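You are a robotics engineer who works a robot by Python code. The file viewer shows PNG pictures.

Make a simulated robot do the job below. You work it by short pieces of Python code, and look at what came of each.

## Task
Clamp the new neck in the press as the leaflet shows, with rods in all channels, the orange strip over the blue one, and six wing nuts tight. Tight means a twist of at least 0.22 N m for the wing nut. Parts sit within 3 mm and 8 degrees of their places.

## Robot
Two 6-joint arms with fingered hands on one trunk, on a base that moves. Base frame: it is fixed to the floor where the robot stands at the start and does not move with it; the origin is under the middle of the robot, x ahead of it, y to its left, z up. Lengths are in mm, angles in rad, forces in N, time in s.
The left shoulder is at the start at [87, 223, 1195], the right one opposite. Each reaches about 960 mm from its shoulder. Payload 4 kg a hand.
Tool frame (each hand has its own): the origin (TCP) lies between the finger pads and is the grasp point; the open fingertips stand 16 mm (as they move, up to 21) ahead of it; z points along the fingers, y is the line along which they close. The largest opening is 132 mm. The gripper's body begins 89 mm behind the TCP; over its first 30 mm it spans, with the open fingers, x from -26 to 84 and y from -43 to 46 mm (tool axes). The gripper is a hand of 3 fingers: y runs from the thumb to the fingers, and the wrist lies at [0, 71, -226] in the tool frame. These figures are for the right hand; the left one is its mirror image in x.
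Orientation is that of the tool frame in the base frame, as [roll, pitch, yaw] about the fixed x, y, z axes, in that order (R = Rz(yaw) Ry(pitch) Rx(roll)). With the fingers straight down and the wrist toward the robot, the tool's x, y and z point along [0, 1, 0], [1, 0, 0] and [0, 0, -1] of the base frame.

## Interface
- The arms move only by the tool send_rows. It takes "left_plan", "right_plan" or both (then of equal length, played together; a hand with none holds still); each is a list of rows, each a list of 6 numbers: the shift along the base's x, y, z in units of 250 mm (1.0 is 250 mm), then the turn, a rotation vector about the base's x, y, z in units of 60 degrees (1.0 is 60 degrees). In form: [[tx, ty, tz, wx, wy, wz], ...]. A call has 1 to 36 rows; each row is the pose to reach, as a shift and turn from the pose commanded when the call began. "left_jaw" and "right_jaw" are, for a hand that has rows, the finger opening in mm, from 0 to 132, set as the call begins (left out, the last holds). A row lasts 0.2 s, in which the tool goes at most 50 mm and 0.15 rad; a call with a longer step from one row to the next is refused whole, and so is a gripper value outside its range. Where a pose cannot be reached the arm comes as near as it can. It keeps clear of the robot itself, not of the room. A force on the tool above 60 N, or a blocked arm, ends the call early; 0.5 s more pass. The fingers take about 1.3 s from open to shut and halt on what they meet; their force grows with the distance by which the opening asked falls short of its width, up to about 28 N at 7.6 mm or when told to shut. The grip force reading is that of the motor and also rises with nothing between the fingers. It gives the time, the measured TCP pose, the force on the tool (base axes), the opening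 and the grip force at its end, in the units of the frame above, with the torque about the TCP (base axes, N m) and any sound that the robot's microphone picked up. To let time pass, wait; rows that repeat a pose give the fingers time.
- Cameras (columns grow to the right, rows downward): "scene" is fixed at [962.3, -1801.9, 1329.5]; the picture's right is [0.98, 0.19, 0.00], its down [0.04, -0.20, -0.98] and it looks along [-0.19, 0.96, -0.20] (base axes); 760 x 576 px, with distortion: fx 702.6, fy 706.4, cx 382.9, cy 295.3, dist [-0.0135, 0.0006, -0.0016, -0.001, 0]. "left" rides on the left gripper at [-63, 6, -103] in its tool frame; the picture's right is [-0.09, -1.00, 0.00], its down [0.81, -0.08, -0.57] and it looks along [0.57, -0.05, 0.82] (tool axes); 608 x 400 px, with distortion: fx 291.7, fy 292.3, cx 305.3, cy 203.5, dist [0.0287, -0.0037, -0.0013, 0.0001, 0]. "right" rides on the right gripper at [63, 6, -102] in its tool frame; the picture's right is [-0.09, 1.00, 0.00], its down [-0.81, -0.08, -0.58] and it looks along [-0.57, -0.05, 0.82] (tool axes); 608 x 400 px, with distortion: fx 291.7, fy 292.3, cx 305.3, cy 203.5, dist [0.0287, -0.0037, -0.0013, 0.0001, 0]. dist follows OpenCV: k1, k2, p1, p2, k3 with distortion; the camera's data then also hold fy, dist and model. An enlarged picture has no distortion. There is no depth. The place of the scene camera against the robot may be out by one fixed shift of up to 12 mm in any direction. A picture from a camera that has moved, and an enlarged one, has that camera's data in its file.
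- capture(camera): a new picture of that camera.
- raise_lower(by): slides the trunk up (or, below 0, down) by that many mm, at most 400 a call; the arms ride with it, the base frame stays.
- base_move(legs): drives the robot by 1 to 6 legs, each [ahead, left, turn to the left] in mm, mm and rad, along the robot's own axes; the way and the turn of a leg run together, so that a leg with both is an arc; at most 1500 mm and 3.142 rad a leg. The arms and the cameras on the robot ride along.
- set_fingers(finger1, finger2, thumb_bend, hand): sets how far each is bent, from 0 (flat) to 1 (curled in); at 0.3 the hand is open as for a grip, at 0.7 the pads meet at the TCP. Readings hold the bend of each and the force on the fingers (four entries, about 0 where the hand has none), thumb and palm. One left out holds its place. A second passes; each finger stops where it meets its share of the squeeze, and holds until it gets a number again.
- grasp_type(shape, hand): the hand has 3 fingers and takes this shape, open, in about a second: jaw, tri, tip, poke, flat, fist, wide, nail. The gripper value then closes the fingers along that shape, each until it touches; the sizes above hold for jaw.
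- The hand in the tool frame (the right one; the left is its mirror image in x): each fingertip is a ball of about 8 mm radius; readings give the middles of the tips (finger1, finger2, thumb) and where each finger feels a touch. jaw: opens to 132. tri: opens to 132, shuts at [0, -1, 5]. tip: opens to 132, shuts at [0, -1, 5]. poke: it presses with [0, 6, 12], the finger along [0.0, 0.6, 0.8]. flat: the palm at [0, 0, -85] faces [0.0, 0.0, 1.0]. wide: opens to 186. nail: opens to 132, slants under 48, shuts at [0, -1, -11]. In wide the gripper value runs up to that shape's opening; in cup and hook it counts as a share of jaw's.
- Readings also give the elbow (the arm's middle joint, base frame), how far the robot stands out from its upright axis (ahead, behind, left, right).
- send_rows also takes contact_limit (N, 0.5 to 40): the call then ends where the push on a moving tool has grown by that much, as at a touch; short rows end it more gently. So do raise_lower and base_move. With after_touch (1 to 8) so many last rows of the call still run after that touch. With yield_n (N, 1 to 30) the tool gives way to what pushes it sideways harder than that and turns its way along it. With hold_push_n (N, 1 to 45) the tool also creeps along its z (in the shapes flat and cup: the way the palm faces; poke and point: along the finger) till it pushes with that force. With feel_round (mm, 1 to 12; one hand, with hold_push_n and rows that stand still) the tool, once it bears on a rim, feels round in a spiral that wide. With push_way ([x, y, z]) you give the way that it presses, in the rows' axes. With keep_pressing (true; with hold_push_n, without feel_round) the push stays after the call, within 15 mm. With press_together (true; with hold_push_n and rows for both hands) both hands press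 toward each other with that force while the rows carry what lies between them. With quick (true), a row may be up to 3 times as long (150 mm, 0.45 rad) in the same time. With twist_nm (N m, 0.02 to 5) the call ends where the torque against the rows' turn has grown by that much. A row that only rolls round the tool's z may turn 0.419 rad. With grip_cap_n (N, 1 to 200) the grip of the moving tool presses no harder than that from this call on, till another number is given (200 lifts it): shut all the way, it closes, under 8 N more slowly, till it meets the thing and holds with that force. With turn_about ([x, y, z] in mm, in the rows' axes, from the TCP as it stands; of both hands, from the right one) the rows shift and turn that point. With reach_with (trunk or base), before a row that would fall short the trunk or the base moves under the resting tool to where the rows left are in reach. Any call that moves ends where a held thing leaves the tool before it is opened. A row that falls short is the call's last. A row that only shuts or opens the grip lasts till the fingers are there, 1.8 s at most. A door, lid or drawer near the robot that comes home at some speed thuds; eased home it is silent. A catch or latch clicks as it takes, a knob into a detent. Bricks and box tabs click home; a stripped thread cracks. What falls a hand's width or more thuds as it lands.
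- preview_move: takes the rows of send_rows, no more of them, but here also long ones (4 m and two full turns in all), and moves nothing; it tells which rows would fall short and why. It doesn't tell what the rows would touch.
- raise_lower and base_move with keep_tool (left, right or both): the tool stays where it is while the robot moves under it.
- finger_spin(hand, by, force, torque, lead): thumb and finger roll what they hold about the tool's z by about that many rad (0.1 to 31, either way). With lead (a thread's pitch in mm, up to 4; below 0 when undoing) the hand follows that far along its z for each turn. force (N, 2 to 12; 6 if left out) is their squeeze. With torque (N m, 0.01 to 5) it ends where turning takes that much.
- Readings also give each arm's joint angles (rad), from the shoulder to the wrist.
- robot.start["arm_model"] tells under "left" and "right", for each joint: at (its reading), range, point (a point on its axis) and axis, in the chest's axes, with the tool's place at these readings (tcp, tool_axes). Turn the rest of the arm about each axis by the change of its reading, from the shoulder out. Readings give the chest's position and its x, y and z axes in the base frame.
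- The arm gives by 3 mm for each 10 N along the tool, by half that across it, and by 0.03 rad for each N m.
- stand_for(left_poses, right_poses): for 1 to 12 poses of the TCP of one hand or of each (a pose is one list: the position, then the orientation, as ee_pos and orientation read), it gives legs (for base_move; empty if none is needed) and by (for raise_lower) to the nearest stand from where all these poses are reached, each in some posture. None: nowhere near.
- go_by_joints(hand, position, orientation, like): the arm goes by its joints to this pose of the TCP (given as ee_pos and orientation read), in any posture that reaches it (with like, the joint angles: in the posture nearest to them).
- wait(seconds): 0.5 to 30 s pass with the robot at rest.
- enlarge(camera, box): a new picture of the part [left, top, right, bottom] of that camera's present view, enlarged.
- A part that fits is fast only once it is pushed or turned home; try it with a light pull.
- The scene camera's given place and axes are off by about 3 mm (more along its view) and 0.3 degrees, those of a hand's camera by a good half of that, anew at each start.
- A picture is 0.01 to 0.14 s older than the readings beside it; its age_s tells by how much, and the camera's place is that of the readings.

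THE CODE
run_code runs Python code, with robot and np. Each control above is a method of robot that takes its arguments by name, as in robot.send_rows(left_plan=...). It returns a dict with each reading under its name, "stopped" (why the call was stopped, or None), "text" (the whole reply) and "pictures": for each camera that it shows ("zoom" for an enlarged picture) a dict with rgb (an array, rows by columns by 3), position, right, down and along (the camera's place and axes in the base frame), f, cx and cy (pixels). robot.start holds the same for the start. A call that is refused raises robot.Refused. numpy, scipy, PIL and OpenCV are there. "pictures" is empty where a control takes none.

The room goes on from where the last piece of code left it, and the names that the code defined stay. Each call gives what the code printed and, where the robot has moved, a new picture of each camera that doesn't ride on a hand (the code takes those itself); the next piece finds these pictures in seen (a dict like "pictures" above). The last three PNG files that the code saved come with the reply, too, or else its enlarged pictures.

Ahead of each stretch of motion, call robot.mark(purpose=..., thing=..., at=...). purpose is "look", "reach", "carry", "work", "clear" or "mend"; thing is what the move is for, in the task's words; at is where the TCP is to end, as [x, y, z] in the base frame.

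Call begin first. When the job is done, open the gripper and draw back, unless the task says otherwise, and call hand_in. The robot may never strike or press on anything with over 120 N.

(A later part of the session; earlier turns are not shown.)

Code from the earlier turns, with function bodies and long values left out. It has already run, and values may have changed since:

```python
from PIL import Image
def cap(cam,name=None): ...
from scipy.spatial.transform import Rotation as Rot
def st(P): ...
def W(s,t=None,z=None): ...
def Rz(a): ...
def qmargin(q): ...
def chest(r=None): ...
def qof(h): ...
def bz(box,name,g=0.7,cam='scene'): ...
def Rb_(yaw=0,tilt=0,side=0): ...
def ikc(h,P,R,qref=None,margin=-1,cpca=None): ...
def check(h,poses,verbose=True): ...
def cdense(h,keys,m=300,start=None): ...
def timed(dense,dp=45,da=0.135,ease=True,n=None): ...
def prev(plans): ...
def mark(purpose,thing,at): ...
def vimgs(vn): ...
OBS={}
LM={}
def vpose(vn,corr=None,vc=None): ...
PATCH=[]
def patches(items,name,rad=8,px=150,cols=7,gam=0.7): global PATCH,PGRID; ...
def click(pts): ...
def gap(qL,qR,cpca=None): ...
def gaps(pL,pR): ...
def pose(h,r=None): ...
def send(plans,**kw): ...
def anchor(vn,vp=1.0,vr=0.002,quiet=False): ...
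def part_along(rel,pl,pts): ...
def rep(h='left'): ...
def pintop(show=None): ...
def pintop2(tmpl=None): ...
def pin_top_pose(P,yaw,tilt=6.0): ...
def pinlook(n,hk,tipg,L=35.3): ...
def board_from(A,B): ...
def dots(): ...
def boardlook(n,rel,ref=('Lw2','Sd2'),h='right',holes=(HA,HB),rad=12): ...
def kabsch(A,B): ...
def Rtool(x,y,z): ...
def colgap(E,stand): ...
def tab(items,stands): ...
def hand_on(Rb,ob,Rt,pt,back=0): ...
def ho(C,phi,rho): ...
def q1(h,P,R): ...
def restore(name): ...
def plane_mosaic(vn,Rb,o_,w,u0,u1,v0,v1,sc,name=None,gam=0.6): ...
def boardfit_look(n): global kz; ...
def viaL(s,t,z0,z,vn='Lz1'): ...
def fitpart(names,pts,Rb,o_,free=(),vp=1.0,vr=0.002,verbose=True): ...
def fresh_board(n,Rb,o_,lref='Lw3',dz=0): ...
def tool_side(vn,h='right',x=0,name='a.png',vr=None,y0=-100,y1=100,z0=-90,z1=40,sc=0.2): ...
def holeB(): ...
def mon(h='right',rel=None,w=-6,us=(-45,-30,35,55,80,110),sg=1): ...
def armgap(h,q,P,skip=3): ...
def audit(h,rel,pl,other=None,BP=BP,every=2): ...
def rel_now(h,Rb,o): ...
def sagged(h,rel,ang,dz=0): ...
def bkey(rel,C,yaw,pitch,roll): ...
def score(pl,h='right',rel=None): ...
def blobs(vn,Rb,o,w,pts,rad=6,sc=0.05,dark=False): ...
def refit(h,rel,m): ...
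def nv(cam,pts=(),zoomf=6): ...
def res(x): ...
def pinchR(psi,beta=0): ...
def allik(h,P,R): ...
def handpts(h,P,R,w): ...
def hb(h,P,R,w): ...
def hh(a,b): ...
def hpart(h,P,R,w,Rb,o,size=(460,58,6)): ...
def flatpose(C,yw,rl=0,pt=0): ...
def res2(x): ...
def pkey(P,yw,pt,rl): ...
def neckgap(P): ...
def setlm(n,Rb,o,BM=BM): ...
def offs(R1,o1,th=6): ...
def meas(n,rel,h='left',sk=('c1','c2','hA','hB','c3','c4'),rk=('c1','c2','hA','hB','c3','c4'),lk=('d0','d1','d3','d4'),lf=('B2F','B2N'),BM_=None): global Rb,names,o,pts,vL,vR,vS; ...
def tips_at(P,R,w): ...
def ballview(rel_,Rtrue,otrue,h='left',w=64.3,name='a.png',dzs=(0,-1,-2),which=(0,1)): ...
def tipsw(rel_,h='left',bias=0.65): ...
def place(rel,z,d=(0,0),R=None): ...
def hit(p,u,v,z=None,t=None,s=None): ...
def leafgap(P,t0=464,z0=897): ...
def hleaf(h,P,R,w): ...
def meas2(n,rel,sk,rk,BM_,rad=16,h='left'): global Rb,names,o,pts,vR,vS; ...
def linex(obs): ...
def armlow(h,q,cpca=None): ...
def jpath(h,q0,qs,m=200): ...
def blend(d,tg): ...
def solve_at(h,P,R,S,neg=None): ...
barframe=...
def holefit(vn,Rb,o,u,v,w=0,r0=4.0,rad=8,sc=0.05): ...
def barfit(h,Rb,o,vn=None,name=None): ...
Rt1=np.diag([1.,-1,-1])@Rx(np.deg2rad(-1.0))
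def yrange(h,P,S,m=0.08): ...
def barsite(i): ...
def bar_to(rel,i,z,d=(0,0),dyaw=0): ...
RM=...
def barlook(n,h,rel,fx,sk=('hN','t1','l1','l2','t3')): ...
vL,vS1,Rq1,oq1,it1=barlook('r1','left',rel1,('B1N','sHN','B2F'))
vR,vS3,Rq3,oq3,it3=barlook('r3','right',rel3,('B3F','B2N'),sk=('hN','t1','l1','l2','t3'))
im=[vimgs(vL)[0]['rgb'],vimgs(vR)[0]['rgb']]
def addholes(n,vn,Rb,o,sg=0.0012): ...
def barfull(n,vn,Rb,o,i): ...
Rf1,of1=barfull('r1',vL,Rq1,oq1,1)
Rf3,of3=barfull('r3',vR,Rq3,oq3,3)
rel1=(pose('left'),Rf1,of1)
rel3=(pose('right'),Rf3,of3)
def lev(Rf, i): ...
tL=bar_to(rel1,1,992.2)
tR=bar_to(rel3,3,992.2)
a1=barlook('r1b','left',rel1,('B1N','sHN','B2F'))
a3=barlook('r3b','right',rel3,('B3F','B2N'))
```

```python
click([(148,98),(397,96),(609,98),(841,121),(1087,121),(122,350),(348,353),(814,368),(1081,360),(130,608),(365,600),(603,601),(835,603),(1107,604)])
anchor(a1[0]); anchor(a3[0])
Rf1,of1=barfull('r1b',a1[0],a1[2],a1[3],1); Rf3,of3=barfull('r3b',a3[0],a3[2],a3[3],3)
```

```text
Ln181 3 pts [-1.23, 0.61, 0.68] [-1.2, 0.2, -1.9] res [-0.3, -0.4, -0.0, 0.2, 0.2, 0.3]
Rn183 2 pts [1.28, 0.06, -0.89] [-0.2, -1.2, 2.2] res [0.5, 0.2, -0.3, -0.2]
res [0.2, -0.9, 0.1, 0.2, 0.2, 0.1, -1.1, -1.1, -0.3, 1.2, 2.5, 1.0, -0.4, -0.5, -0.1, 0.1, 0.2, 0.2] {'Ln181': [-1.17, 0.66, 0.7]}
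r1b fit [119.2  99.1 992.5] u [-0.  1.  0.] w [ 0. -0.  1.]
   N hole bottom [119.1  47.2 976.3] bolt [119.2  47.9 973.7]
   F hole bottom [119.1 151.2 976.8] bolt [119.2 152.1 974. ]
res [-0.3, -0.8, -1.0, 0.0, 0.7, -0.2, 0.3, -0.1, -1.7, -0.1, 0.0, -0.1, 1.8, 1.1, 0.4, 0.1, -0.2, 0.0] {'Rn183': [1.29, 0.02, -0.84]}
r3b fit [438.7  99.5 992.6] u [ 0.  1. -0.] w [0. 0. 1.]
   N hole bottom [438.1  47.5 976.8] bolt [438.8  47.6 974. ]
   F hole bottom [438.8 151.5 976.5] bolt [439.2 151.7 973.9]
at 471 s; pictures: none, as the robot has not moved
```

```python
rel1=(pose('left'),Rf1,of1); rel3=(pose('right'),Rf3,of3)
def shift(h,d,base=None):
    p,R=base or pose(h); return (W(st(p)+np.array(d,float)),R)
pl=[shift('left',[0.05,0.65,-z]) for z in (1,4,8,12)]; pr=[shift('right',[0.45,0.2,-z]) for z in (1,4,8,12)]
send({'left':pl,'right':pr},contact_limit=2)
Image.fromarray(np.hstack([cap('left')['rgb'],cap('right')['rgb']])).save('a.png')
bz([150,330,450,480],'b.png')
```

```text
t 472.7 stopped: None base [ 599.1 -237.1] 0.4 chest z 1579.4
  left [119.81, 99.87, 982.68] yaw/tilt/side [-90.4, 1.53, -0.34] F [0.7, -0.4, -1.5] T [0.03, -0.0, 0.0] w 20.1 gf 5.1 q [0.64, -0.17, 0.0, 1.87, -0.54, -1.29, -2.17]
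  right [438.09, 102.15, 982.36] yaw/tilt/side [-90.21, 1.69, 0.11] F [0.9, 0.5, -1.0] T [-0.02, -0.01, 0.0] w 20.3 gf 6.9 q [-0.89, 0.06, 0.0, 1.63, 0.44, -1.17, 2.4]
  >> ["left joints allow a turn about the tool's z of: [0.524, -1.047]", "right joints allow a turn about the tool's z of: [0.349, -1.396]", 'stops so far: 1']
   miss left [0.41, 1.08, 1.66] mrad [2.6, -0.3, -0.9]
   miss right [-1.44, 2.3, 1.2] mrad [-1.6, -0.4, -0.8]
at 473 s; pictures: scene, a.png, b.png
```

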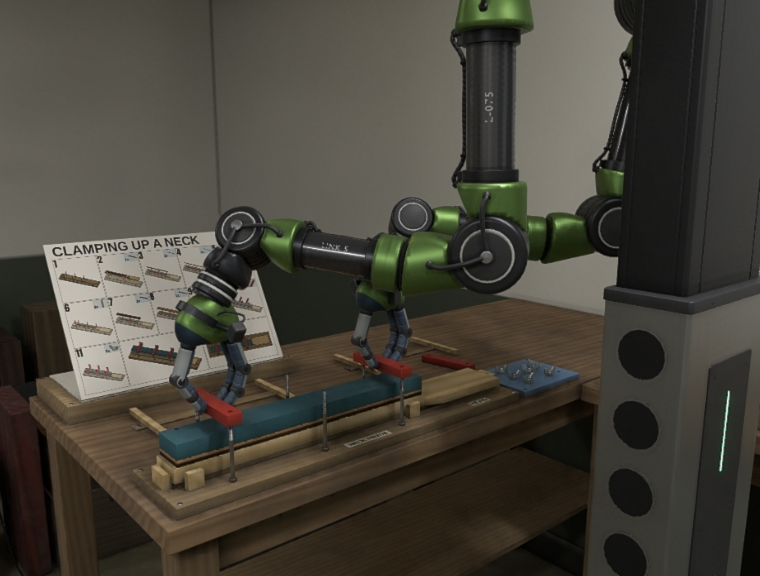

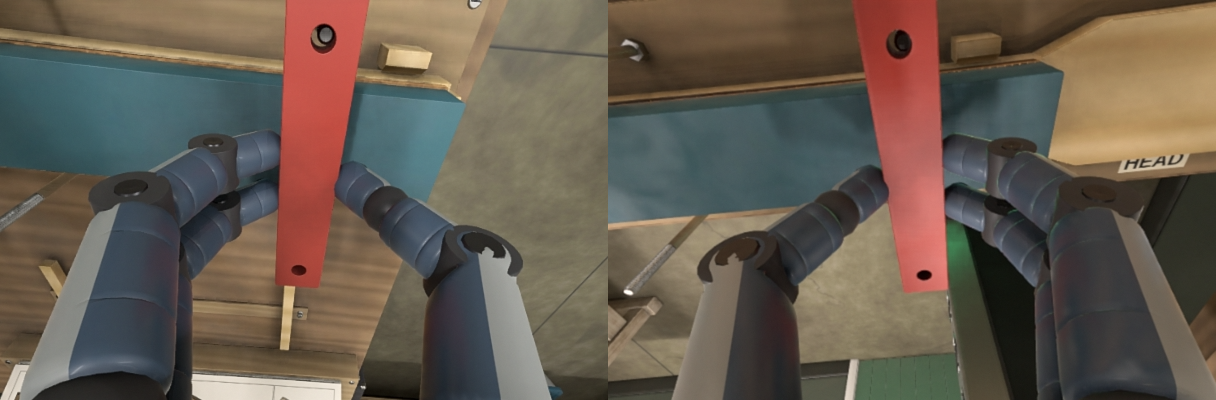

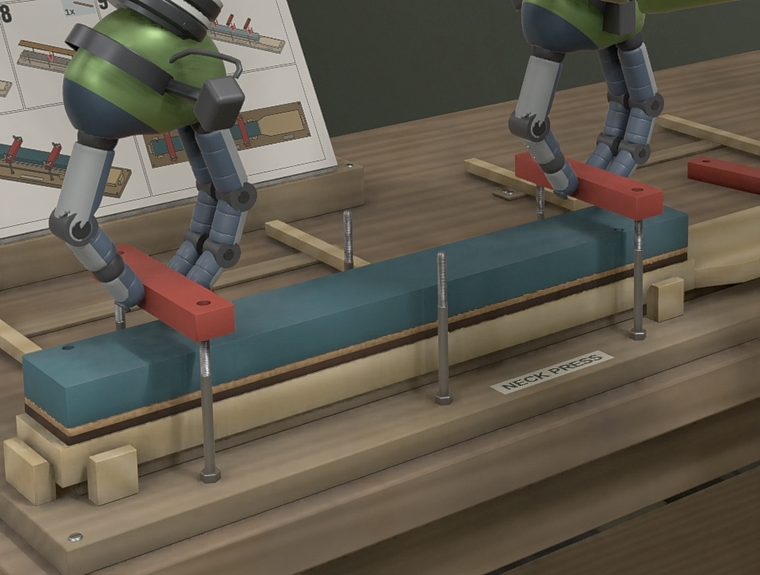

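```python
pl=[shift('left',[0,0,-z]) for z in (5,10,15,19,21)]; pr=[shift('right',[0.2,-0.3,-z]) for z in (5,10,15,19,21)]
send({'left':pl,'right':pr},contact_limit=2.5)
Image.fromarray(np.hstack([cap('left')['rgb'],cap('right')['rgb']])).save('a.png')
z1=bz([170,390,270,465],'b.png'); z2=bz([340,335,440,410],'c.png')
```

```text
t 474.3 stopped: None base [ 599.1 -237.1] 0.4 chest z 1579.4
  left [119.35, 99.79, 960.61] yaw/tilt/side [-90.3, 1.57, -0.28] F [0.2, 0.2, -1.7] T [-0.02, -0.01, -0.01] w 20.1 gf 5.0 q [0.64, -0.17, 0.0, 1.81, -0.55, -1.24, -2.14]
  right [439.1, 100.63, 961.88] yaw/tilt/side [-90.25, 1.63, 0.04] F [1.2, 0.9, -0.6] T [0.02, -0.04, 0.05] w 20.3 gf 6.9 q [-0.89, 0.06, 0.0, 1.57, 0.45, -1.11, 2.37]
  >> ["left joints allow a turn about the tool's z of: [0.524, -1.222]", "right joints allow a turn about the tool's z of: [0.349, -1.571]", 'stops so far: 1']
   miss left [-0.46, -0.07, -1.08] mrad [-1.2, -0.7, 1.8]
   miss right [0.82, -1.22, 0.52] mrad [1.1, 1.0, -0.6]
at 474 s; pictures: scene, a.png, b.png, c.png
```

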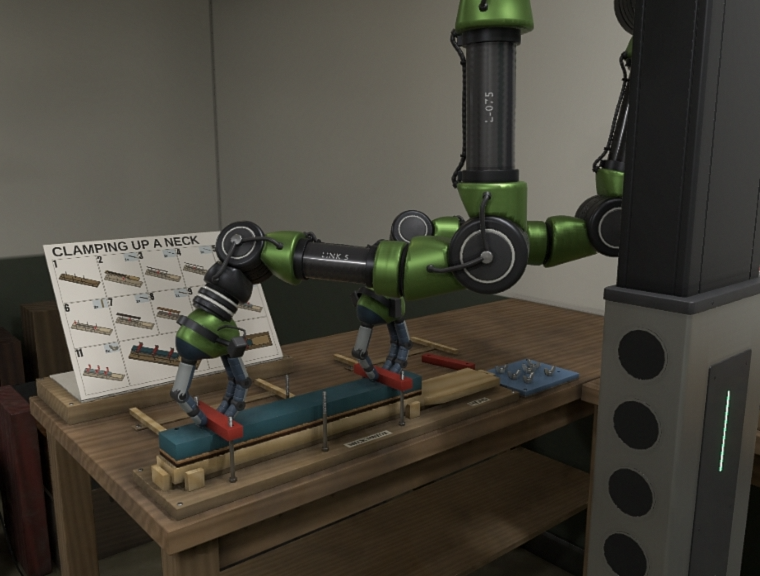

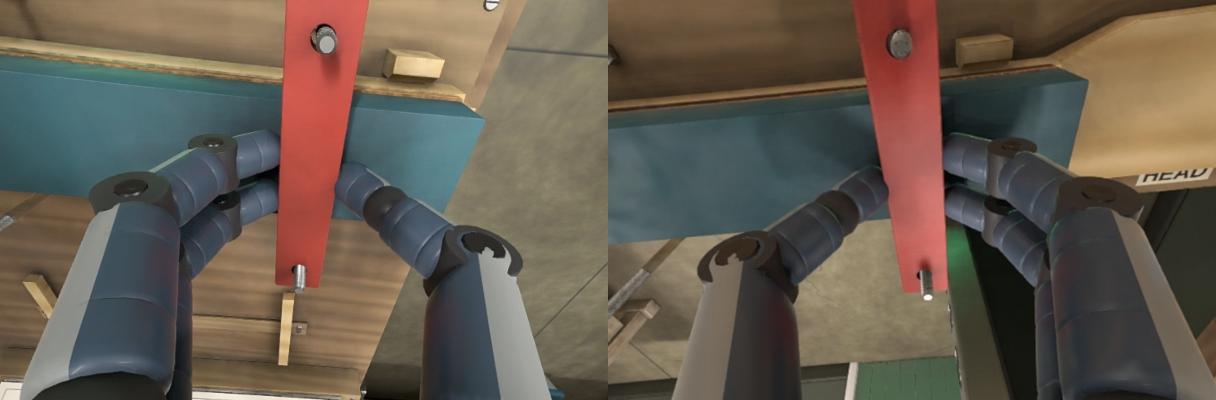

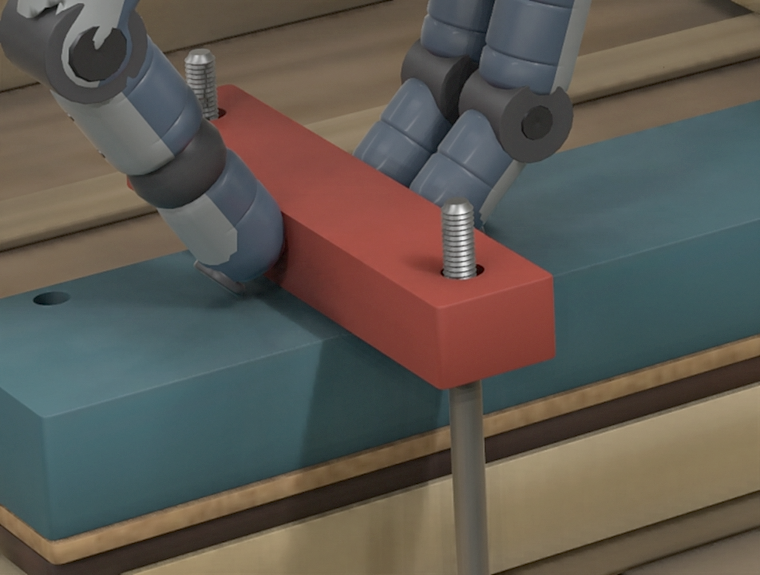

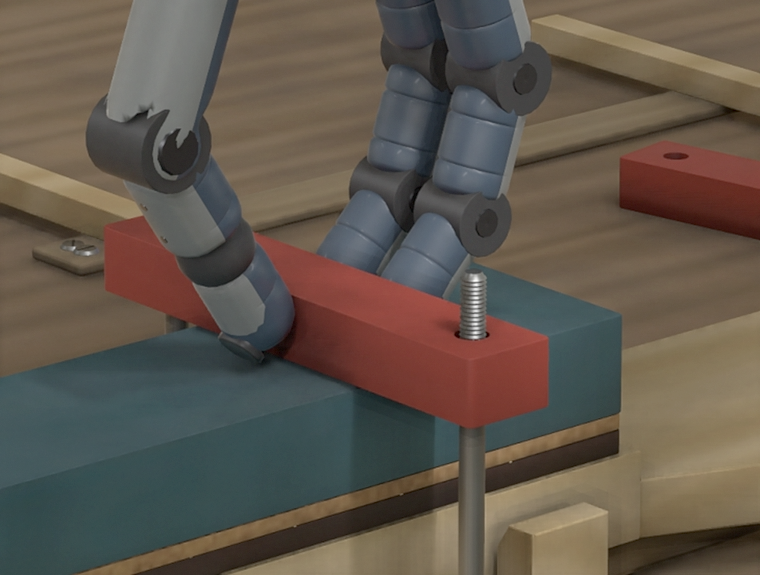

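```python
print(Rt1 if 'Rt1' in globals() else None)
cp,ca=chest()
qR2=ikc('right',W(279,100,961),Rb_(-90,1.5),qof('right')); print(qR2.round(2),qmargin(qR2))
for P in ([119,100,1020],[80,100,1030],[40,90,1040]):
    q=ikc('left',W(*P),Rb_(-90,1.5),qof('left')); print(P,q.round(2),round(qmargin(q),2),round(gap(q,qR2)))
for y in (-79.5,):
    for P in ([779,272,915],[779,272,877]):
        q=ikc('right',W(*P),Rb_(y,1.5),qof('right')); print(P,q.round(2),round(qmargin(q),2),armlow('right',q))
```

```text
[[ 1.  0.  0.]
 [ 0. -1. -0.]
 [ 0.  0. -1.]]
[-1.1  0.5  0.   1.   0.4 -0.9  2.5] 0.5080069876987681
[119, 100, 1020] [ 0.6 -0.2  0.   2.  -0.5 -1.4 -2.2] 0.6 35
[80, 100, 1030] [ 0.7 -0.1  0.   1.9 -0.5 -1.4 -2.3] 0.63 50
[40, 90, 1040] [ 0.8 -0.   0.   1.9 -0.4 -1.4 -2.4] 0.58 71
[779, 272, 915] [ 0.1  0.2  0.   1.3  0.7 -1.6  1.3] 0.37 (306, 314, 910, 903)
[779, 272, 877] [ 0.1  0.2  0.   1.1  0.7 -1.5  1.2] 0.47 (305, 306, 872, 904)
at 474 s; pictures: none, as the robot has not moved
```

```python
mark('clear','red bars',W(100,100,1030))
send({'left':[pose('left')],'right':[pose('right')]},left_jaw=36,right_jaw=36)
pL0=st(pose('left')[0]); pR0=st(pose('right')[0])
RL=pose('left')[1]
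kL=[(W(pL0+[0,0,25]),RL),(W(100,100,1030),Rb_(-90,1.5))]
kR=[(W(pR0+[0,0,30]),pose('right')[1]),(W(520,135,1015),Rb_(-88,1)),(W(720,245,975),Rb_(-81,0)),(W(779,272,908),Rb_(-79.5,0))]
pr=timed(cdense('right',kR)); pl=timed(cdense('left',kL),n=5); pl=pl+[pl[-1]]*(len(pr)-len(pl))
check('right',pr); check('left',pl); g=gaps(pl,pr); print([hb('right',*x,36) for x in pr])
if g>12 and prev({'left':pl,'right':pr}):
    mark('reach','red bars',kR[-1][0]); send({'left':pl,'right':pr})
    cap('right','a.png'); bz([150,330,450,480],'b.png')
```

```text
t 475.7 stopped: None base [ 599.  -237.2] 0.4 chest z 1579.4
  left [120.07, 99.11, 962.33] yaw/tilt/side [-90.3, 1.5, -0.3] F [0.4, 0.0, -0.1] T [0.01, 0.01, 0.0] w 36.3 gf 0.1 q [0.64, -0.17, 0.0, 1.81, -0.55, -1.24, -2.14]
  right [439.06, 100.5, 962.16] yaw/tilt/side [-90.27, 1.63, 0.03] F [-0.3, 0.9, 0.1] T [-0.0, 0.04, 0.0] w 35.2 gf 0.0 q [-0.89, 0.06, 0.0, 1.57, 0.45, -1.11, 2.37]
  >> ["left joints allow a turn about the tool's z of: [0.524, -1.222]", "right joints allow a turn about the tool's z of: [0.349, -1.571]", 'stops so far: 1']
   miss left [0.72, -0.68, 1.72] mrad [0.4, 1.1, 0.0]
   miss right [-0.05, -0.13, 0.27] mrad [0.2, 0.1, -0.3]
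  right: 12 rows, min margin 0.31 at 8, max dq 0.14, elbow z>= 1204, end q [0.08, 0.19, 0.0, 1.25, 0.67, -1.63, 1.29]
  left: 12 rows, min margin 0.60 at 4, max dq 0.06, elbow z>= 1203, end q [0.69, -0.12, 0.0, 1.96, -0.51, -1.4, -2.29]
  arm gap 123 at 0
[np.float64(36.4), np.float64(37.5), np.float64(48.6), np.float64(70.4), np.float64(100.1), np.float64(134.7), np.float64(170.7), np.float64(206.0), np.float64(241.4), np.float64(269.2), np.float64(286.8), np.float64(294.1)]
every row is in reach
t 479.4 stopped: None base [ 599.1 -237.1] 0.4 chest z 1579.9
  left [100.57, 101.73, 1029.71] yaw/tilt/side [-89.85, 1.9, -0.03] F [0.4, 0.5, 1.0] T [-0.0, 0.02, -0.01] w 36.3 gf 0.0 q [0.68, -0.12, 0.0, 1.96, -0.5, -1.4, -2.28]
  right [779.17, 271.96, 906.32] yaw/tilt/side [-79.76, -0.13, -0.05] F [0.5, 0.0, 0.1] T [-0.02, -0.01, 0.01] w 35.2 gf 0.0 q [0.08, 0.18, 0.0, 1.25, 0.68, -1.62, 1.29]
  >> ["left joints allow a turn about the tool's z of: [0.524, -0.873]", "right joints allow a turn about the tool's z of: [1.571, -1.047]", 'stops so far: 1']
   miss left [0.57, 1.73, -0.29] mrad [0.5, -6.9, 2.7]
   miss right [0.17, -0.04, -1.68] mrad [0.4, 2.5, -4.6]
at 479 s; pictures: scene, a.png, b.png
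```

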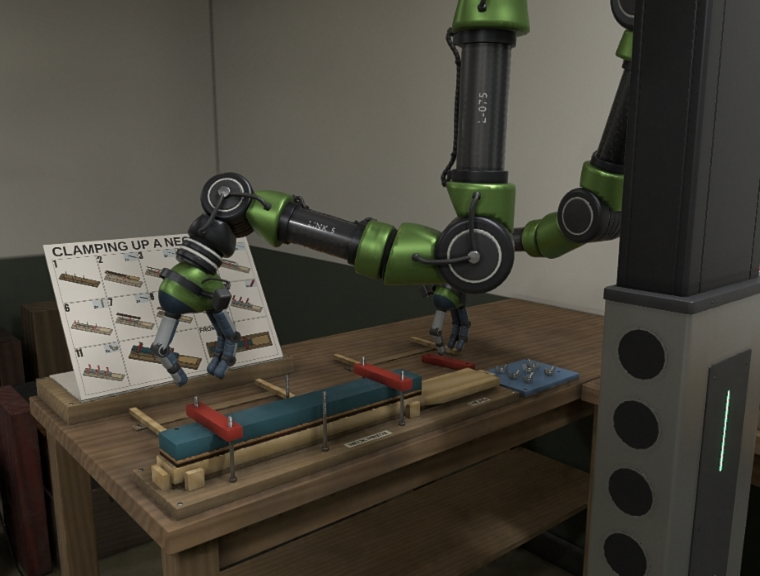

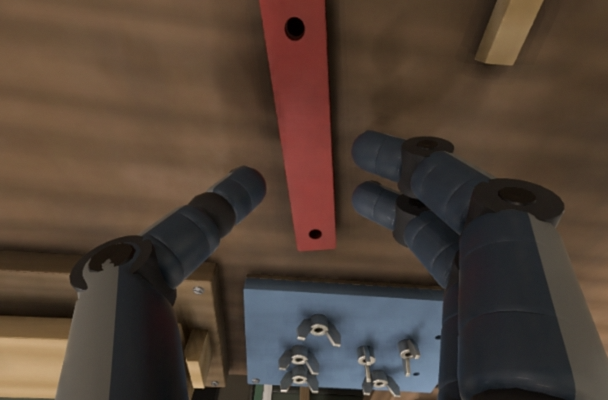

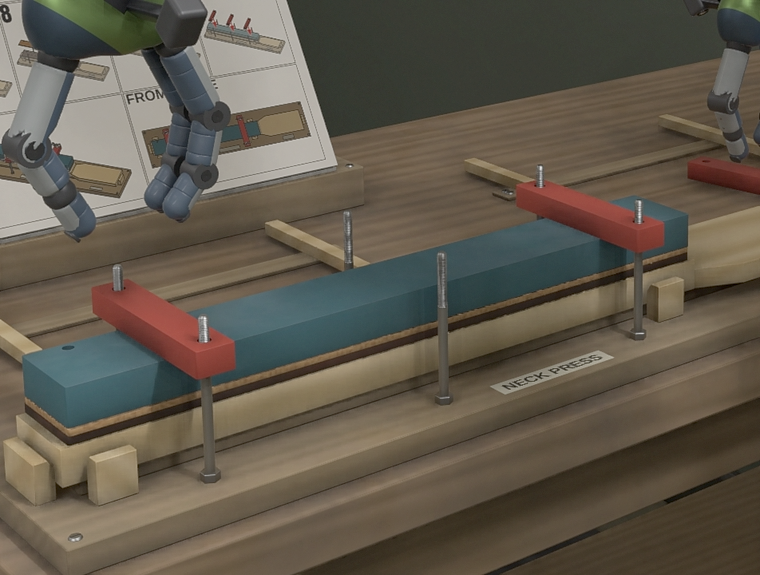

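```python
Rq2,oq2=barframe([779,272,876],np.rad2deg(np.arctan2(322.9-220.6,769.6-788.6)))
Rf2,of2=barfit('right',Rq2,oq2); print(of2,np.rad2deg(np.arctan2(Rf2[1,0],Rf2[0,0])),Rf2[:,0])
print(tool_side if False else '', st(pose('right')[0]))
NUTS0=[(797,133),(790,91),(790,57),(842,95),(874,107),(862,58)]
vT1=nv('right',[W(a,b,885) for a,b in NUTS0],zoomf=6)
bz([270,295,440,400],'a.png',cam='right'); bz([490,350,580,400],'b.png'); bz([285,305,355,355],'c.png',cam='right')
```

```text
holes [[-50.4, 0.85, 3.9], [53.3, 0.85, 4.0]] shift [ 1.3  0.9 -0.4]
[777.9 273.1 875.6] 100.52155774502329 [-0.2  1.   0. ]
 [779.2 272.  906.3]
at 479 s; pictures: a.png, b.png, c.png
```

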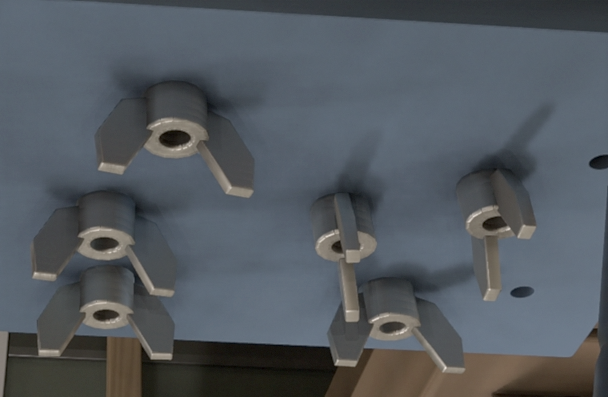

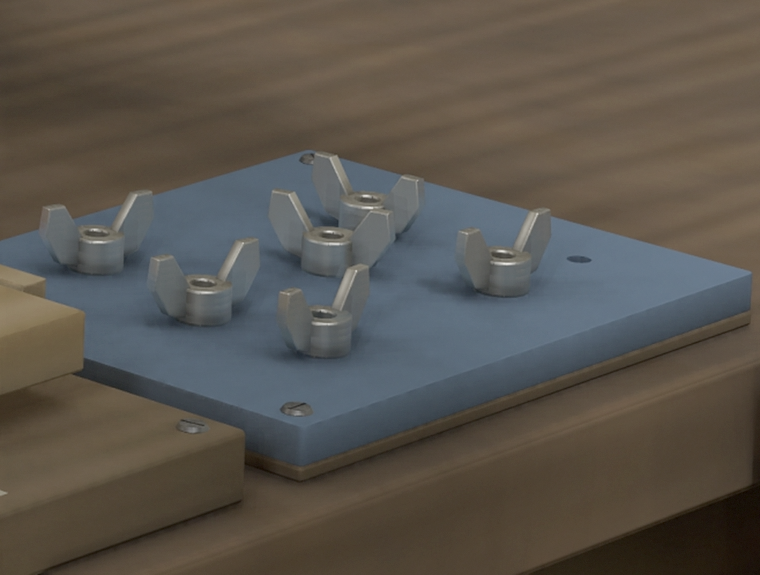

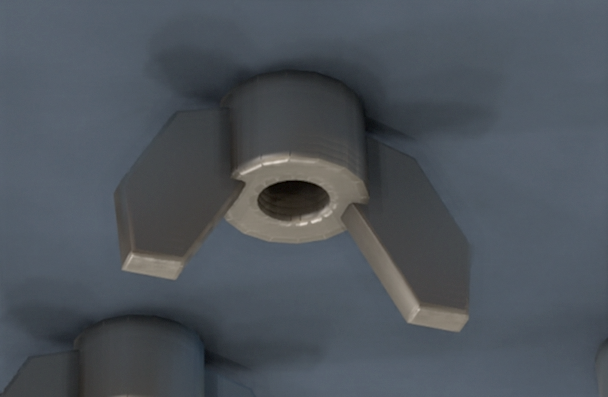

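```python
Rg2=Rz(np.deg2rad(100.5)); og2=np.array([778.0,273.0,876.0])
tg=hand_on(Rg2,og2,Rt1,np.array([0,0,1.3]))
print(st(tg[0]),Rot.from_matrix(tg[1]@pose('right')[1].T).as_rotvec())
mark('reach','red bars',tg[0])
pr=timed(cdense('right',[(W(st(tg[0])+[0,0,14]),tg[1]),tg]),n=4)
send({'right':pr})
send({'right':[pose('right')]},right_jaw=0,grip_cap_n=6)
rep('right'); cap('right','a.png')
Rq2b,oq2b=barfit('right',Rg2,og2); print(oq2b,np.rad2deg(np.arctan2(Rq2b[1,0],Rq2b[0,0])),Rq2b[:,0])
```

```text
[778.  273.  877.3] [ 0. -0.  0.]
t 480.5 stopped: None base [ 599.1 -237.1] 0.4 chest z 1579.9
  right [780.36, 272.24, 878.66] yaw/tilt/side [-79.29, 1.1, 0.27] F [0.1, 0.1, 0.4] T [0.02, 0.04, 0.03] w 35.2 gf 0.1 q [0.06, 0.22, 0.0, 1.12, 0.65, -1.54, 1.24]
  >> ["right joints allow a turn about the tool's z of: [1.571, -4.538]", 'stops so far: 1']
   miss right [2.36, -0.76, 1.36] mrad [-4.3, -2.6, 3.6]
t 481.8 stopped: None base [ 599.1 -237.1] 0.4 chest z 1579.8
  right [779.96, 273.06, 877.42] yaw/tilt/side [-79.18, 1.1, 0.24] F [-0.4, 0.5, -0.2] T [-0.02, -0.03, -0.01] w 20.5 gf 6.1 q [0.06, 0.22, 0.0, 1.12, 0.65, -1.54, 1.24]
  >> ["right joints allow a turn about the tool's z of: [1.571, -4.538]", 'stops so far: 1']
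   miss right [-0.39, 0.82, -1.24] mrad [0.5, 0.1, 1.8]
481.8 [0.64, 0.64, 0.64] [[11.5, 18.0, 4.5], [-11.9, 18.0, 4.8], [-0.1, -19.2, 4.0]] [[11.9, 12.3, 4.8], [-11.6, 11.0, 4.8], [0.6, -12.1, 3.1]] [2.3, 3.2, 0.1, 0.0, 5.6, 0.1] [-0.7, 0.0, -0.2]
   holes [[-52.85, -1.0, 3.9], [51.25, -1.3, 3.9]] shift [-0.7 -1.1  0.1]
[779.3 272.5 876.1] 100.33488293688897 [-0.2  1.   0. ]
at 482 s; pictures: scene, a.png
```

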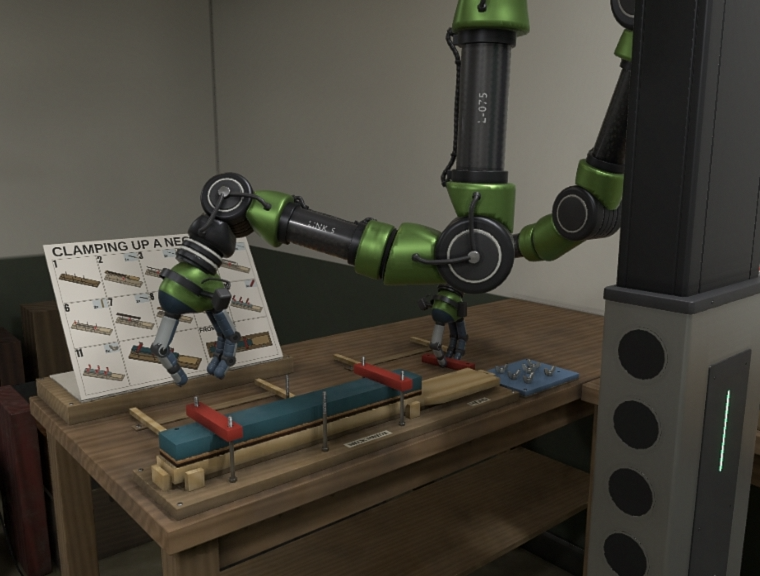

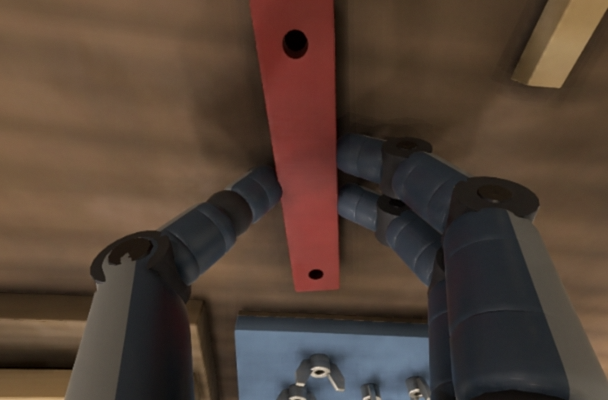

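```python
rel2=(pose('right'),Rz(np.deg2rad(100.33)),np.array([779.3,272.5,876.0]))
t2=bar_to(rel2,2,997)
p0=st(pose('right')[0]); R0=pose('right')[1]
kR=[(W(p0+[0,0,25]),R0),(W(700,225,975),Rb_(-82,1.1)),(W(540,140,1018),Rb_(-87,1.1)),(W(340,102,1016),t2[1]),t2]
pr=timed(cdense('right',kR),dp=38); check('right',pr); g=gaps([],pr); print([round(part_along(rel2,*x)[1][2]) if False else st(x[0]).round().tolist() for x in pr])
if g>12 and prev({'right':pr}):
    mark('carry','red bars',t2[0]); send({'right':pr})
    a2=barlook('r2a','right',rel2,('B2F','B1N','B3N'))
    patches(a2[4],'a.png',rad=6,px=240,cols=5); Image.fromarray(vimgs(a2[0])[0]['rgb']).save('b.png')
```

```text
right: 18 rows, min margin 0.33 at 2, max dq 0.16, elbow z>= 1204, end q [-1.07, 0.44, 0.0, 1.15, 0.37, -1.01, 2.53]
  arm gap 37 at 17
[[780.0, 273.0, 899.0], [767.0, 265.0, 931.0], [742.0, 250.0, 952.0], [714.0, 233.0, 968.0], [685.0, 216.0, 982.0], [656.0, 198.0, 994.0], [626.0, 180.0, 1004.0], [595.0, 163.0, 1012.0], [562.0, 148.0, 1017.0], [528.0, 137.0, 1018.0], [493.0, 127.0, 1018.0], [457.0, 119.0, 1018.0], [422.0, 111.0, 1017.0], [386.0, 106.0, 1017.0], [350.0, 102.0, 1016.0], [314.0, 101.0, 1011.0], [290.0, 100.0, 1002.0], [280.0, 100.0, 998.0]]
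every row is in reach
t 485.9 stopped: None base [ 599.  -237.2] 0.4 chest z 1579.1
  right [277.14, 98.75, 998.78] yaw/tilt/side [-89.43, 1.39, 0.49] F [0.1, -0.7, -1.9] T [-0.01, 0.03, -0.01] w 20.5 gf 6.5 q [-1.07, 0.45, 0.0, 1.15, 0.37, -1.02, 2.54]
  >> ["right joints allow a turn about the tool's z of: [0.349, -1.396]", 'stops so far: 1']
   miss right [-2.84, -1.67, 0.36] mrad [-4.2, -5.0, 1.2]
at 486 s; pictures: scene, a.png, b.png
```

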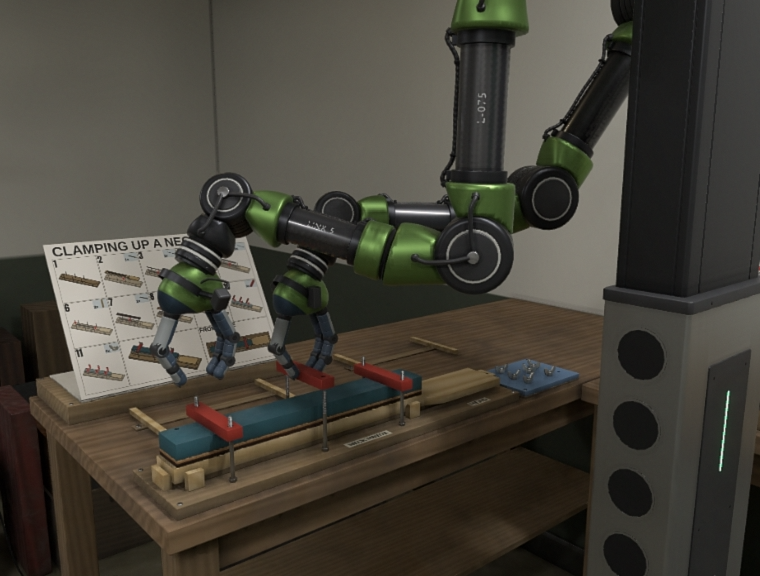

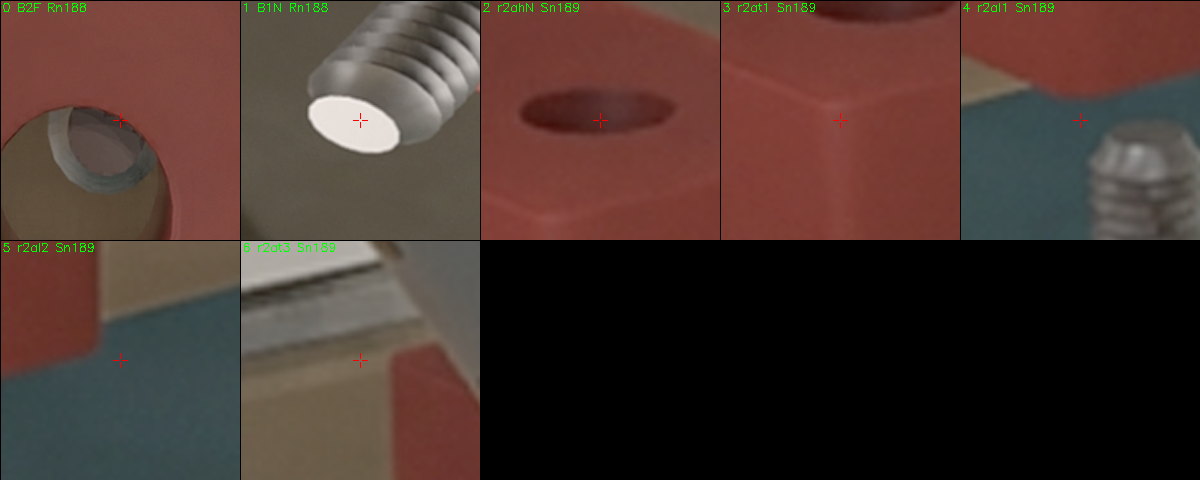

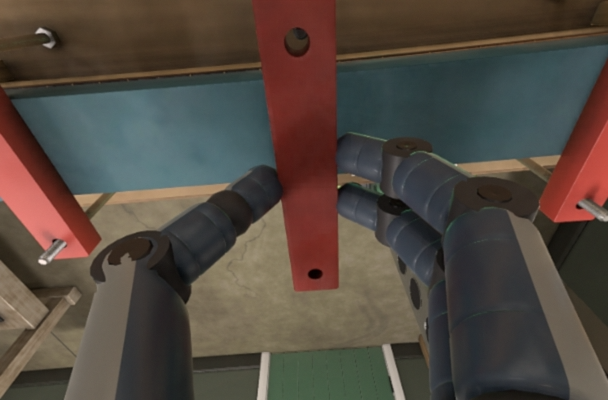

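```python
click([(106,134),(354,124),(598,111),(833,104),(1076,99),(101,352),(391,355)])
anchor(a2[0]); Rf2,of2=barfull('r2a',a2[0],a2[2],a2[3],2); print(Rf2.round(4).tolist())
```

```text
Rn188 2 pts [0.68, -0.34, -0.57] [0.1, 0.3, -0.3] res [0.1, -0.1, 0.0, 0.1]
res [-0.1, -0.6, -0.1, 0.0, 0.9, 0.2, 0.1, -0.5, -2.0, 0.1, -1.3, 0.8, 2.2, 0.4, -0.5, -0.3, -0.0, 0.1] {'Rn188': [0.81, -0.3, -0.54]}
r2a fit [277.4  99.1 997.3] u [ 0.  1. -0.] w [0. 0. 1.]
   N hole bottom [276.6  46.9 981.9] bolt [279.2  48.  974. ]
   F hole bottom [277.7 150.9 980.7] bolt [279.2 152.  973.9]
[[0.0099, -0.9998, 0.0156], [0.9999, 0.01, 0.0117], [-0.0119, 0.0155, 0.9998]]
at 486 s; pictures: none, as the robot has not moved
```

```python
rel2=(pose('right'),Rf2,of2); t2=bar_to(rel2,2,992.3); print(st(t2[0]).round(2))
mark('carry','red bars',t2[0])
send({'right':timed(cdense('right',[t2]),n=2)})
a2=barlook('r2b','right',rel2,('B2F','B1N','B3N'))
patches(a2[4],'a.png',rad=6,px=240,cols=5)
```

```text
[278.9  99.6 993.8]
t 487.5 stopped: None base [ 599.1 -237.1] 0.4 chest z 1579.1
  right [279.4, 101.34, 993.72] yaw/tilt/side [-88.96, 2.19, -0.54] F [-0.2, 0.2, -1.4] T [0.01, 0.02, -0.01] w 20.5 gf 5.8 q [-1.08, 0.45, 0.0, 1.13, 0.35, -1.01, 2.52]
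  >> ["right joints allow a turn about the tool's z of: [0.349, -1.396]", 'stops so far: 1']
   miss right [0.46, 1.73, -0.07] mrad [6.3, 1.8, -1.4]
at 488 s; pictures: scene, a.png
```

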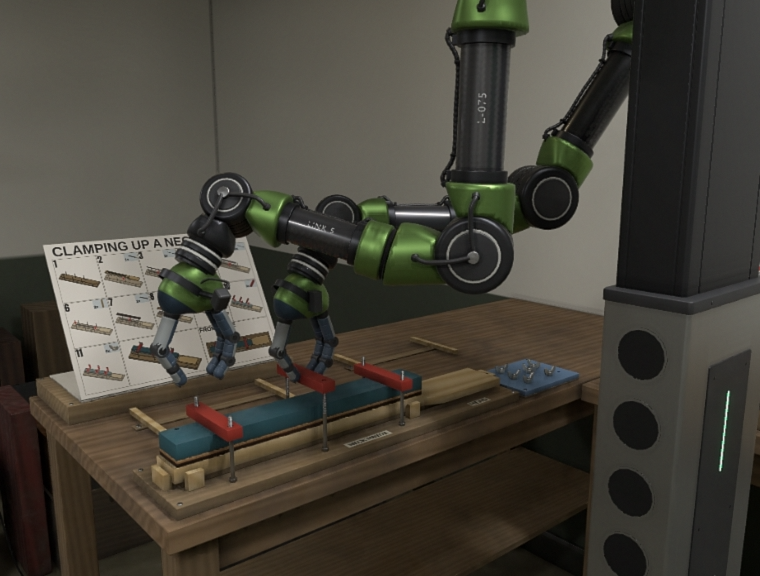

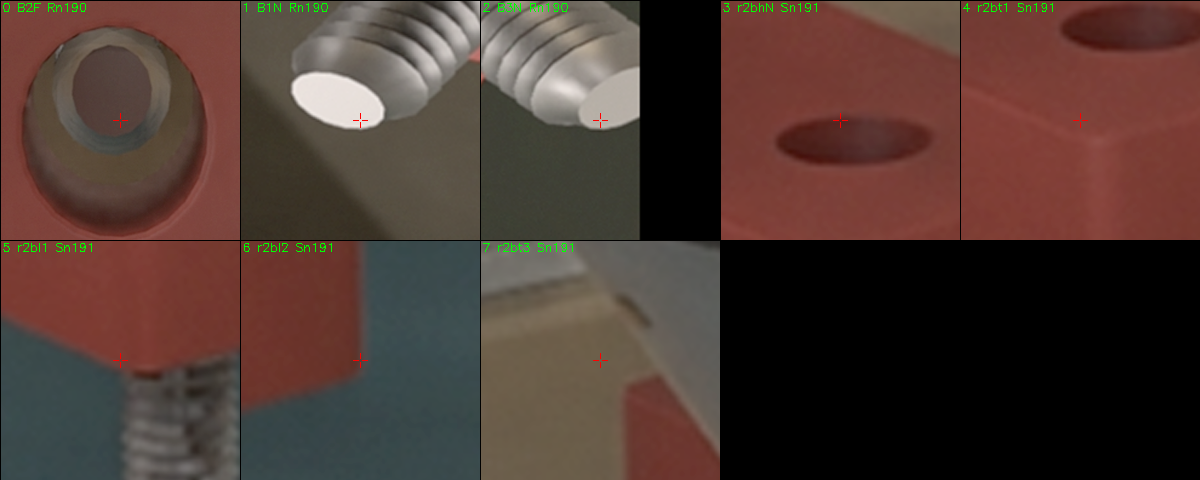

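```python
click([(111,91),(338,100),(625,98),(854,141),(1099,141),(147,373),(362,374),(625,386)])
anchor(a2[0]); Rf2,of2=barfull('r2b',a2[0],a2[2],a2[3],2); print(Rf2.round(4).tolist())
```

```text
Rn190 3 pts [0.57, 0.89, 1.12] [-1.1, -1.8, 0.1] res [0.2, -1.7, 0.6, 0.9, -0.8, 0.9]
res [0.4, -0.6, 0.2, 0.5, 0.7, -0.1, -0.6, -0.5, -1.9, 0.1, -1.7, 1.2, 3.2, 0.5, -0.3, -1.5, 0.5, 0.6, -0.8, 0.6] {'Rn190': [0.68, 0.95, 1.11]}
r2b fit [279.2  99.7 991.7] u [0. 1. 0.] w [-0. -0.  1.]
   N hole bottom [279.2  47.8 975.6] bolt [279.2  48.  974. ]
   F hole bottom [279.4 151.8 975.9] bolt [279.2 152.  973.9]
[[0.0013, -1.0, -0.0034], [1.0, 0.0013, -0.0027], [0.0027, -0.0034, 1.0]]
at 488 s; pictures: none, as the robot has not moved
```

```python
pr=[shift('right',[0,0.1,-z]) for z in (2,6,11,16,21,26,30,31.7)]
send({'right':pr},contact_limit=2)
cap('right','a.png'); z1=bz([265,360,365,435],'b.png')
```

```text
t 489.8 stopped: None base [ 599.1 -237.1] 0.4 chest z 1579.1
  right [280.54, 100.09, 962.03] yaw/tilt/side [-88.94, 2.2, -0.43] F [-0.3, 0.4, -0.7] T [-0.0, 0.02, -0.02] w 20.5 gf 6.0 q [-1.08, 0.46, 0.0, 1.01, 0.38, -0.91, 2.48]
  >> ["right joints allow a turn about the tool's z of: [0.349, -1.047]", 'stops so far: 1']
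   miss right [1.14, -1.35, 0.01] mrad [-1.9, -0.3, 0.2]
at 490 s; pictures: scene, a.png, b.png
```

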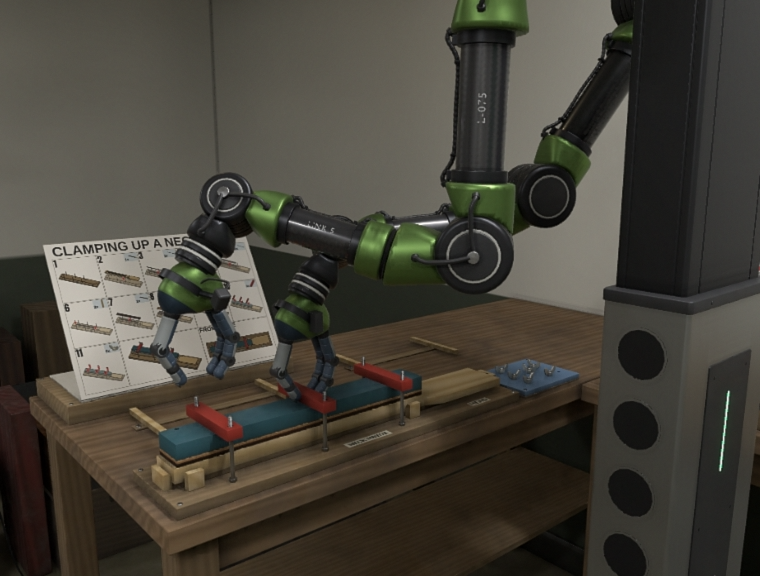

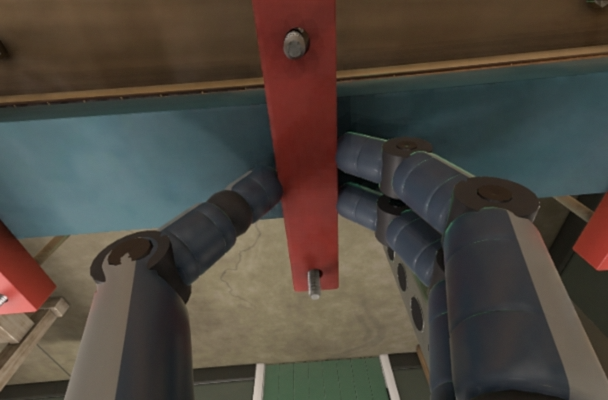

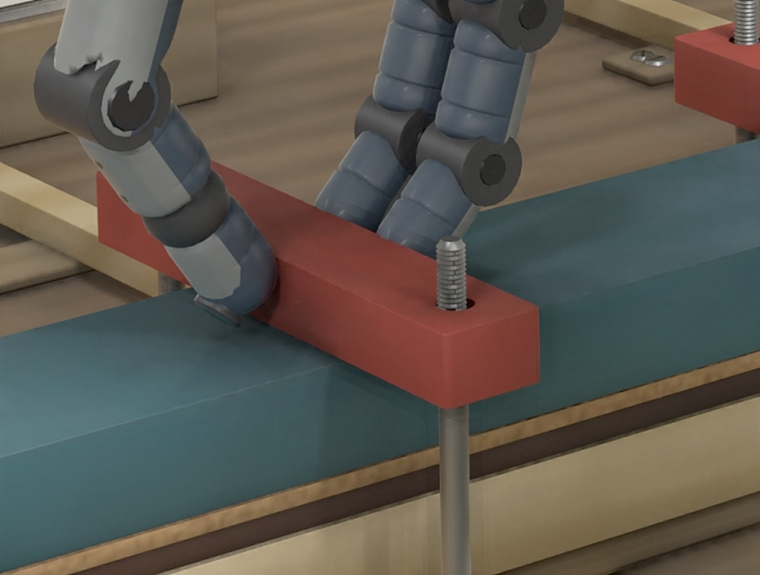

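```python
pF=vimgs(vT1)[0]; k_=608/170
def a2f(u,v): return 270+u/k_,291.6+v/k_
raw={'A':[(174,139),(111,169),(240,192)],'B':[(104,244),(45,275),(161,292)],'C':[(106,316),(50,353),(161,357)],'D':[(345,247),(353,258),(351,316)],'E':[(496,223),(525,233),(491,296)],'F':[(392,328),(346,363),(455,370)]}
its=[]
for n,P in raw.items():
    for k,(u,v),z in zip('cab',P,(883.5,894.5,894.5)):
        LM['wn'+n+k]=W(hit(pF,*a2f(u,v),z=z)); 
    print(n,[st(LM['wn'+n+k]).round(1).tolist() for k in 'cab'])
vTS=nv('scene',[LM['wn'+n+k] for n in raw for k in 'cab'])
patches([('wn'+n+k,vT1) for n in raw for k in 'cab'],'a.png',rad=8,px=160,cols=6); PA=list(PATCH)
patches([('wn'+n+k,vTS) for n in raw for k in 'cab'],'b.png',rad=10,px=160,cols=6); PB=list(PATCH)
```

```text
A [[799.0, 136.6, 883.5], [785.6, 143.2, 894.5], [811.5, 137.6, 894.5]]
B [[787.8, 94.0, 883.5], [774.8, 101.7, 894.5], [800.3, 96.7, 894.5]]
C [[790.9, 60.4, 883.5], [777.5, 66.0, 894.5], [803.5, 66.3, 894.5]]
D [[842.5, 98.0, 883.5], [838.8, 115.0, 894.5], [843.6, 90.2, 894.5]]
E [[873.5, 111.6, 883.5], [871.3, 128.4, 894.5], [871.8, 102.4, 894.5]]
F [[861.9, 61.3, 883.5], [847.1, 67.7, 894.5], [873.3, 67.0, 894.5]]
at 490 s; pictures: a.png, b.png
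```

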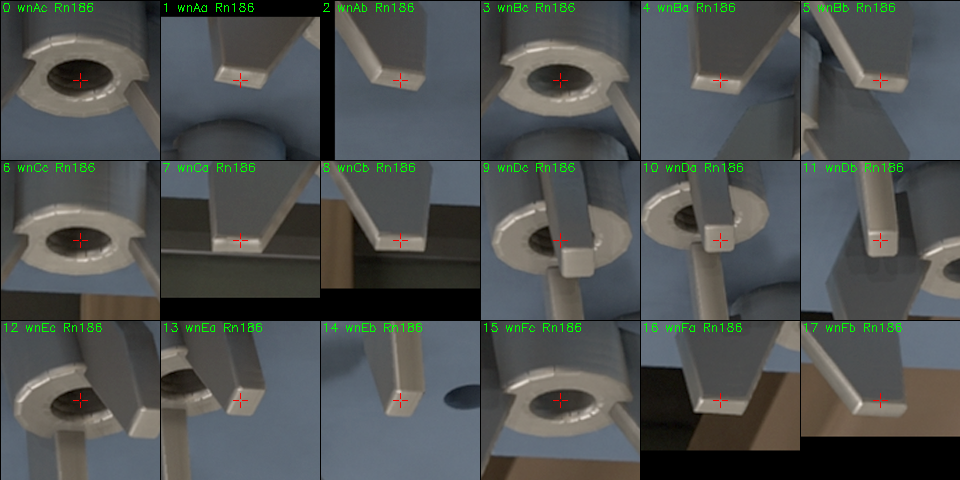

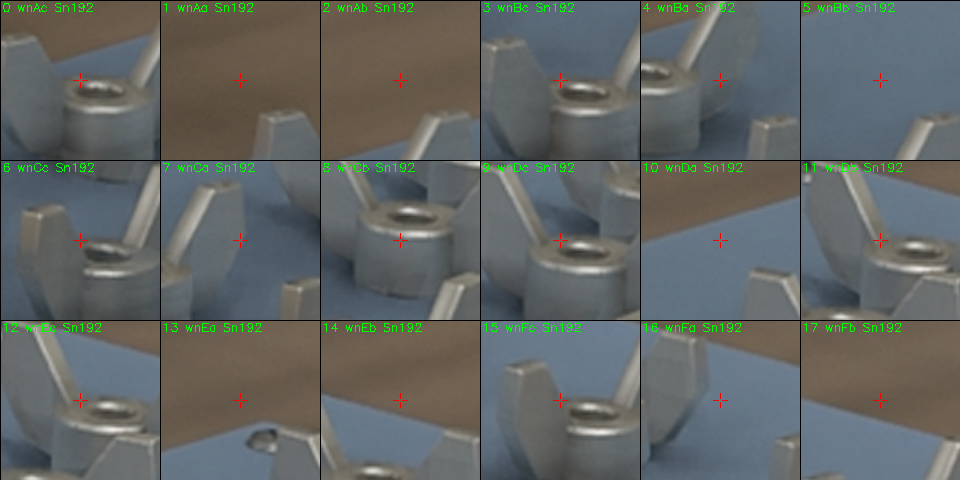

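```python
PATCH=PA; PGRID=(160,6)
click([(79,78),(240,77),(399,79),(559,79),(717,81),(882,80),(78,242),(236,244),(400,244),(560,241),(718,239),(882,244),(80,402),(244,401),(401,403),(560,402),(719,406),(882,407)])
for n in raw:
    for k,z in zip('cab',(882.7,891.3,891.3)):
        xy,sg=OBS[('wn'+n+k,vT1)]; c,Rc=vpose(vT1); d=Rc@np.r_[xy,1]; LM['wn'+n+k]=c+d*(z-c[2])/d[2]
patches([('wn'+n+k,vTS) for n in raw for k in 'cab'],'b.png',rad=8,px=160,cols=6)
```

```text
at 490 s; pictures: b.png
```

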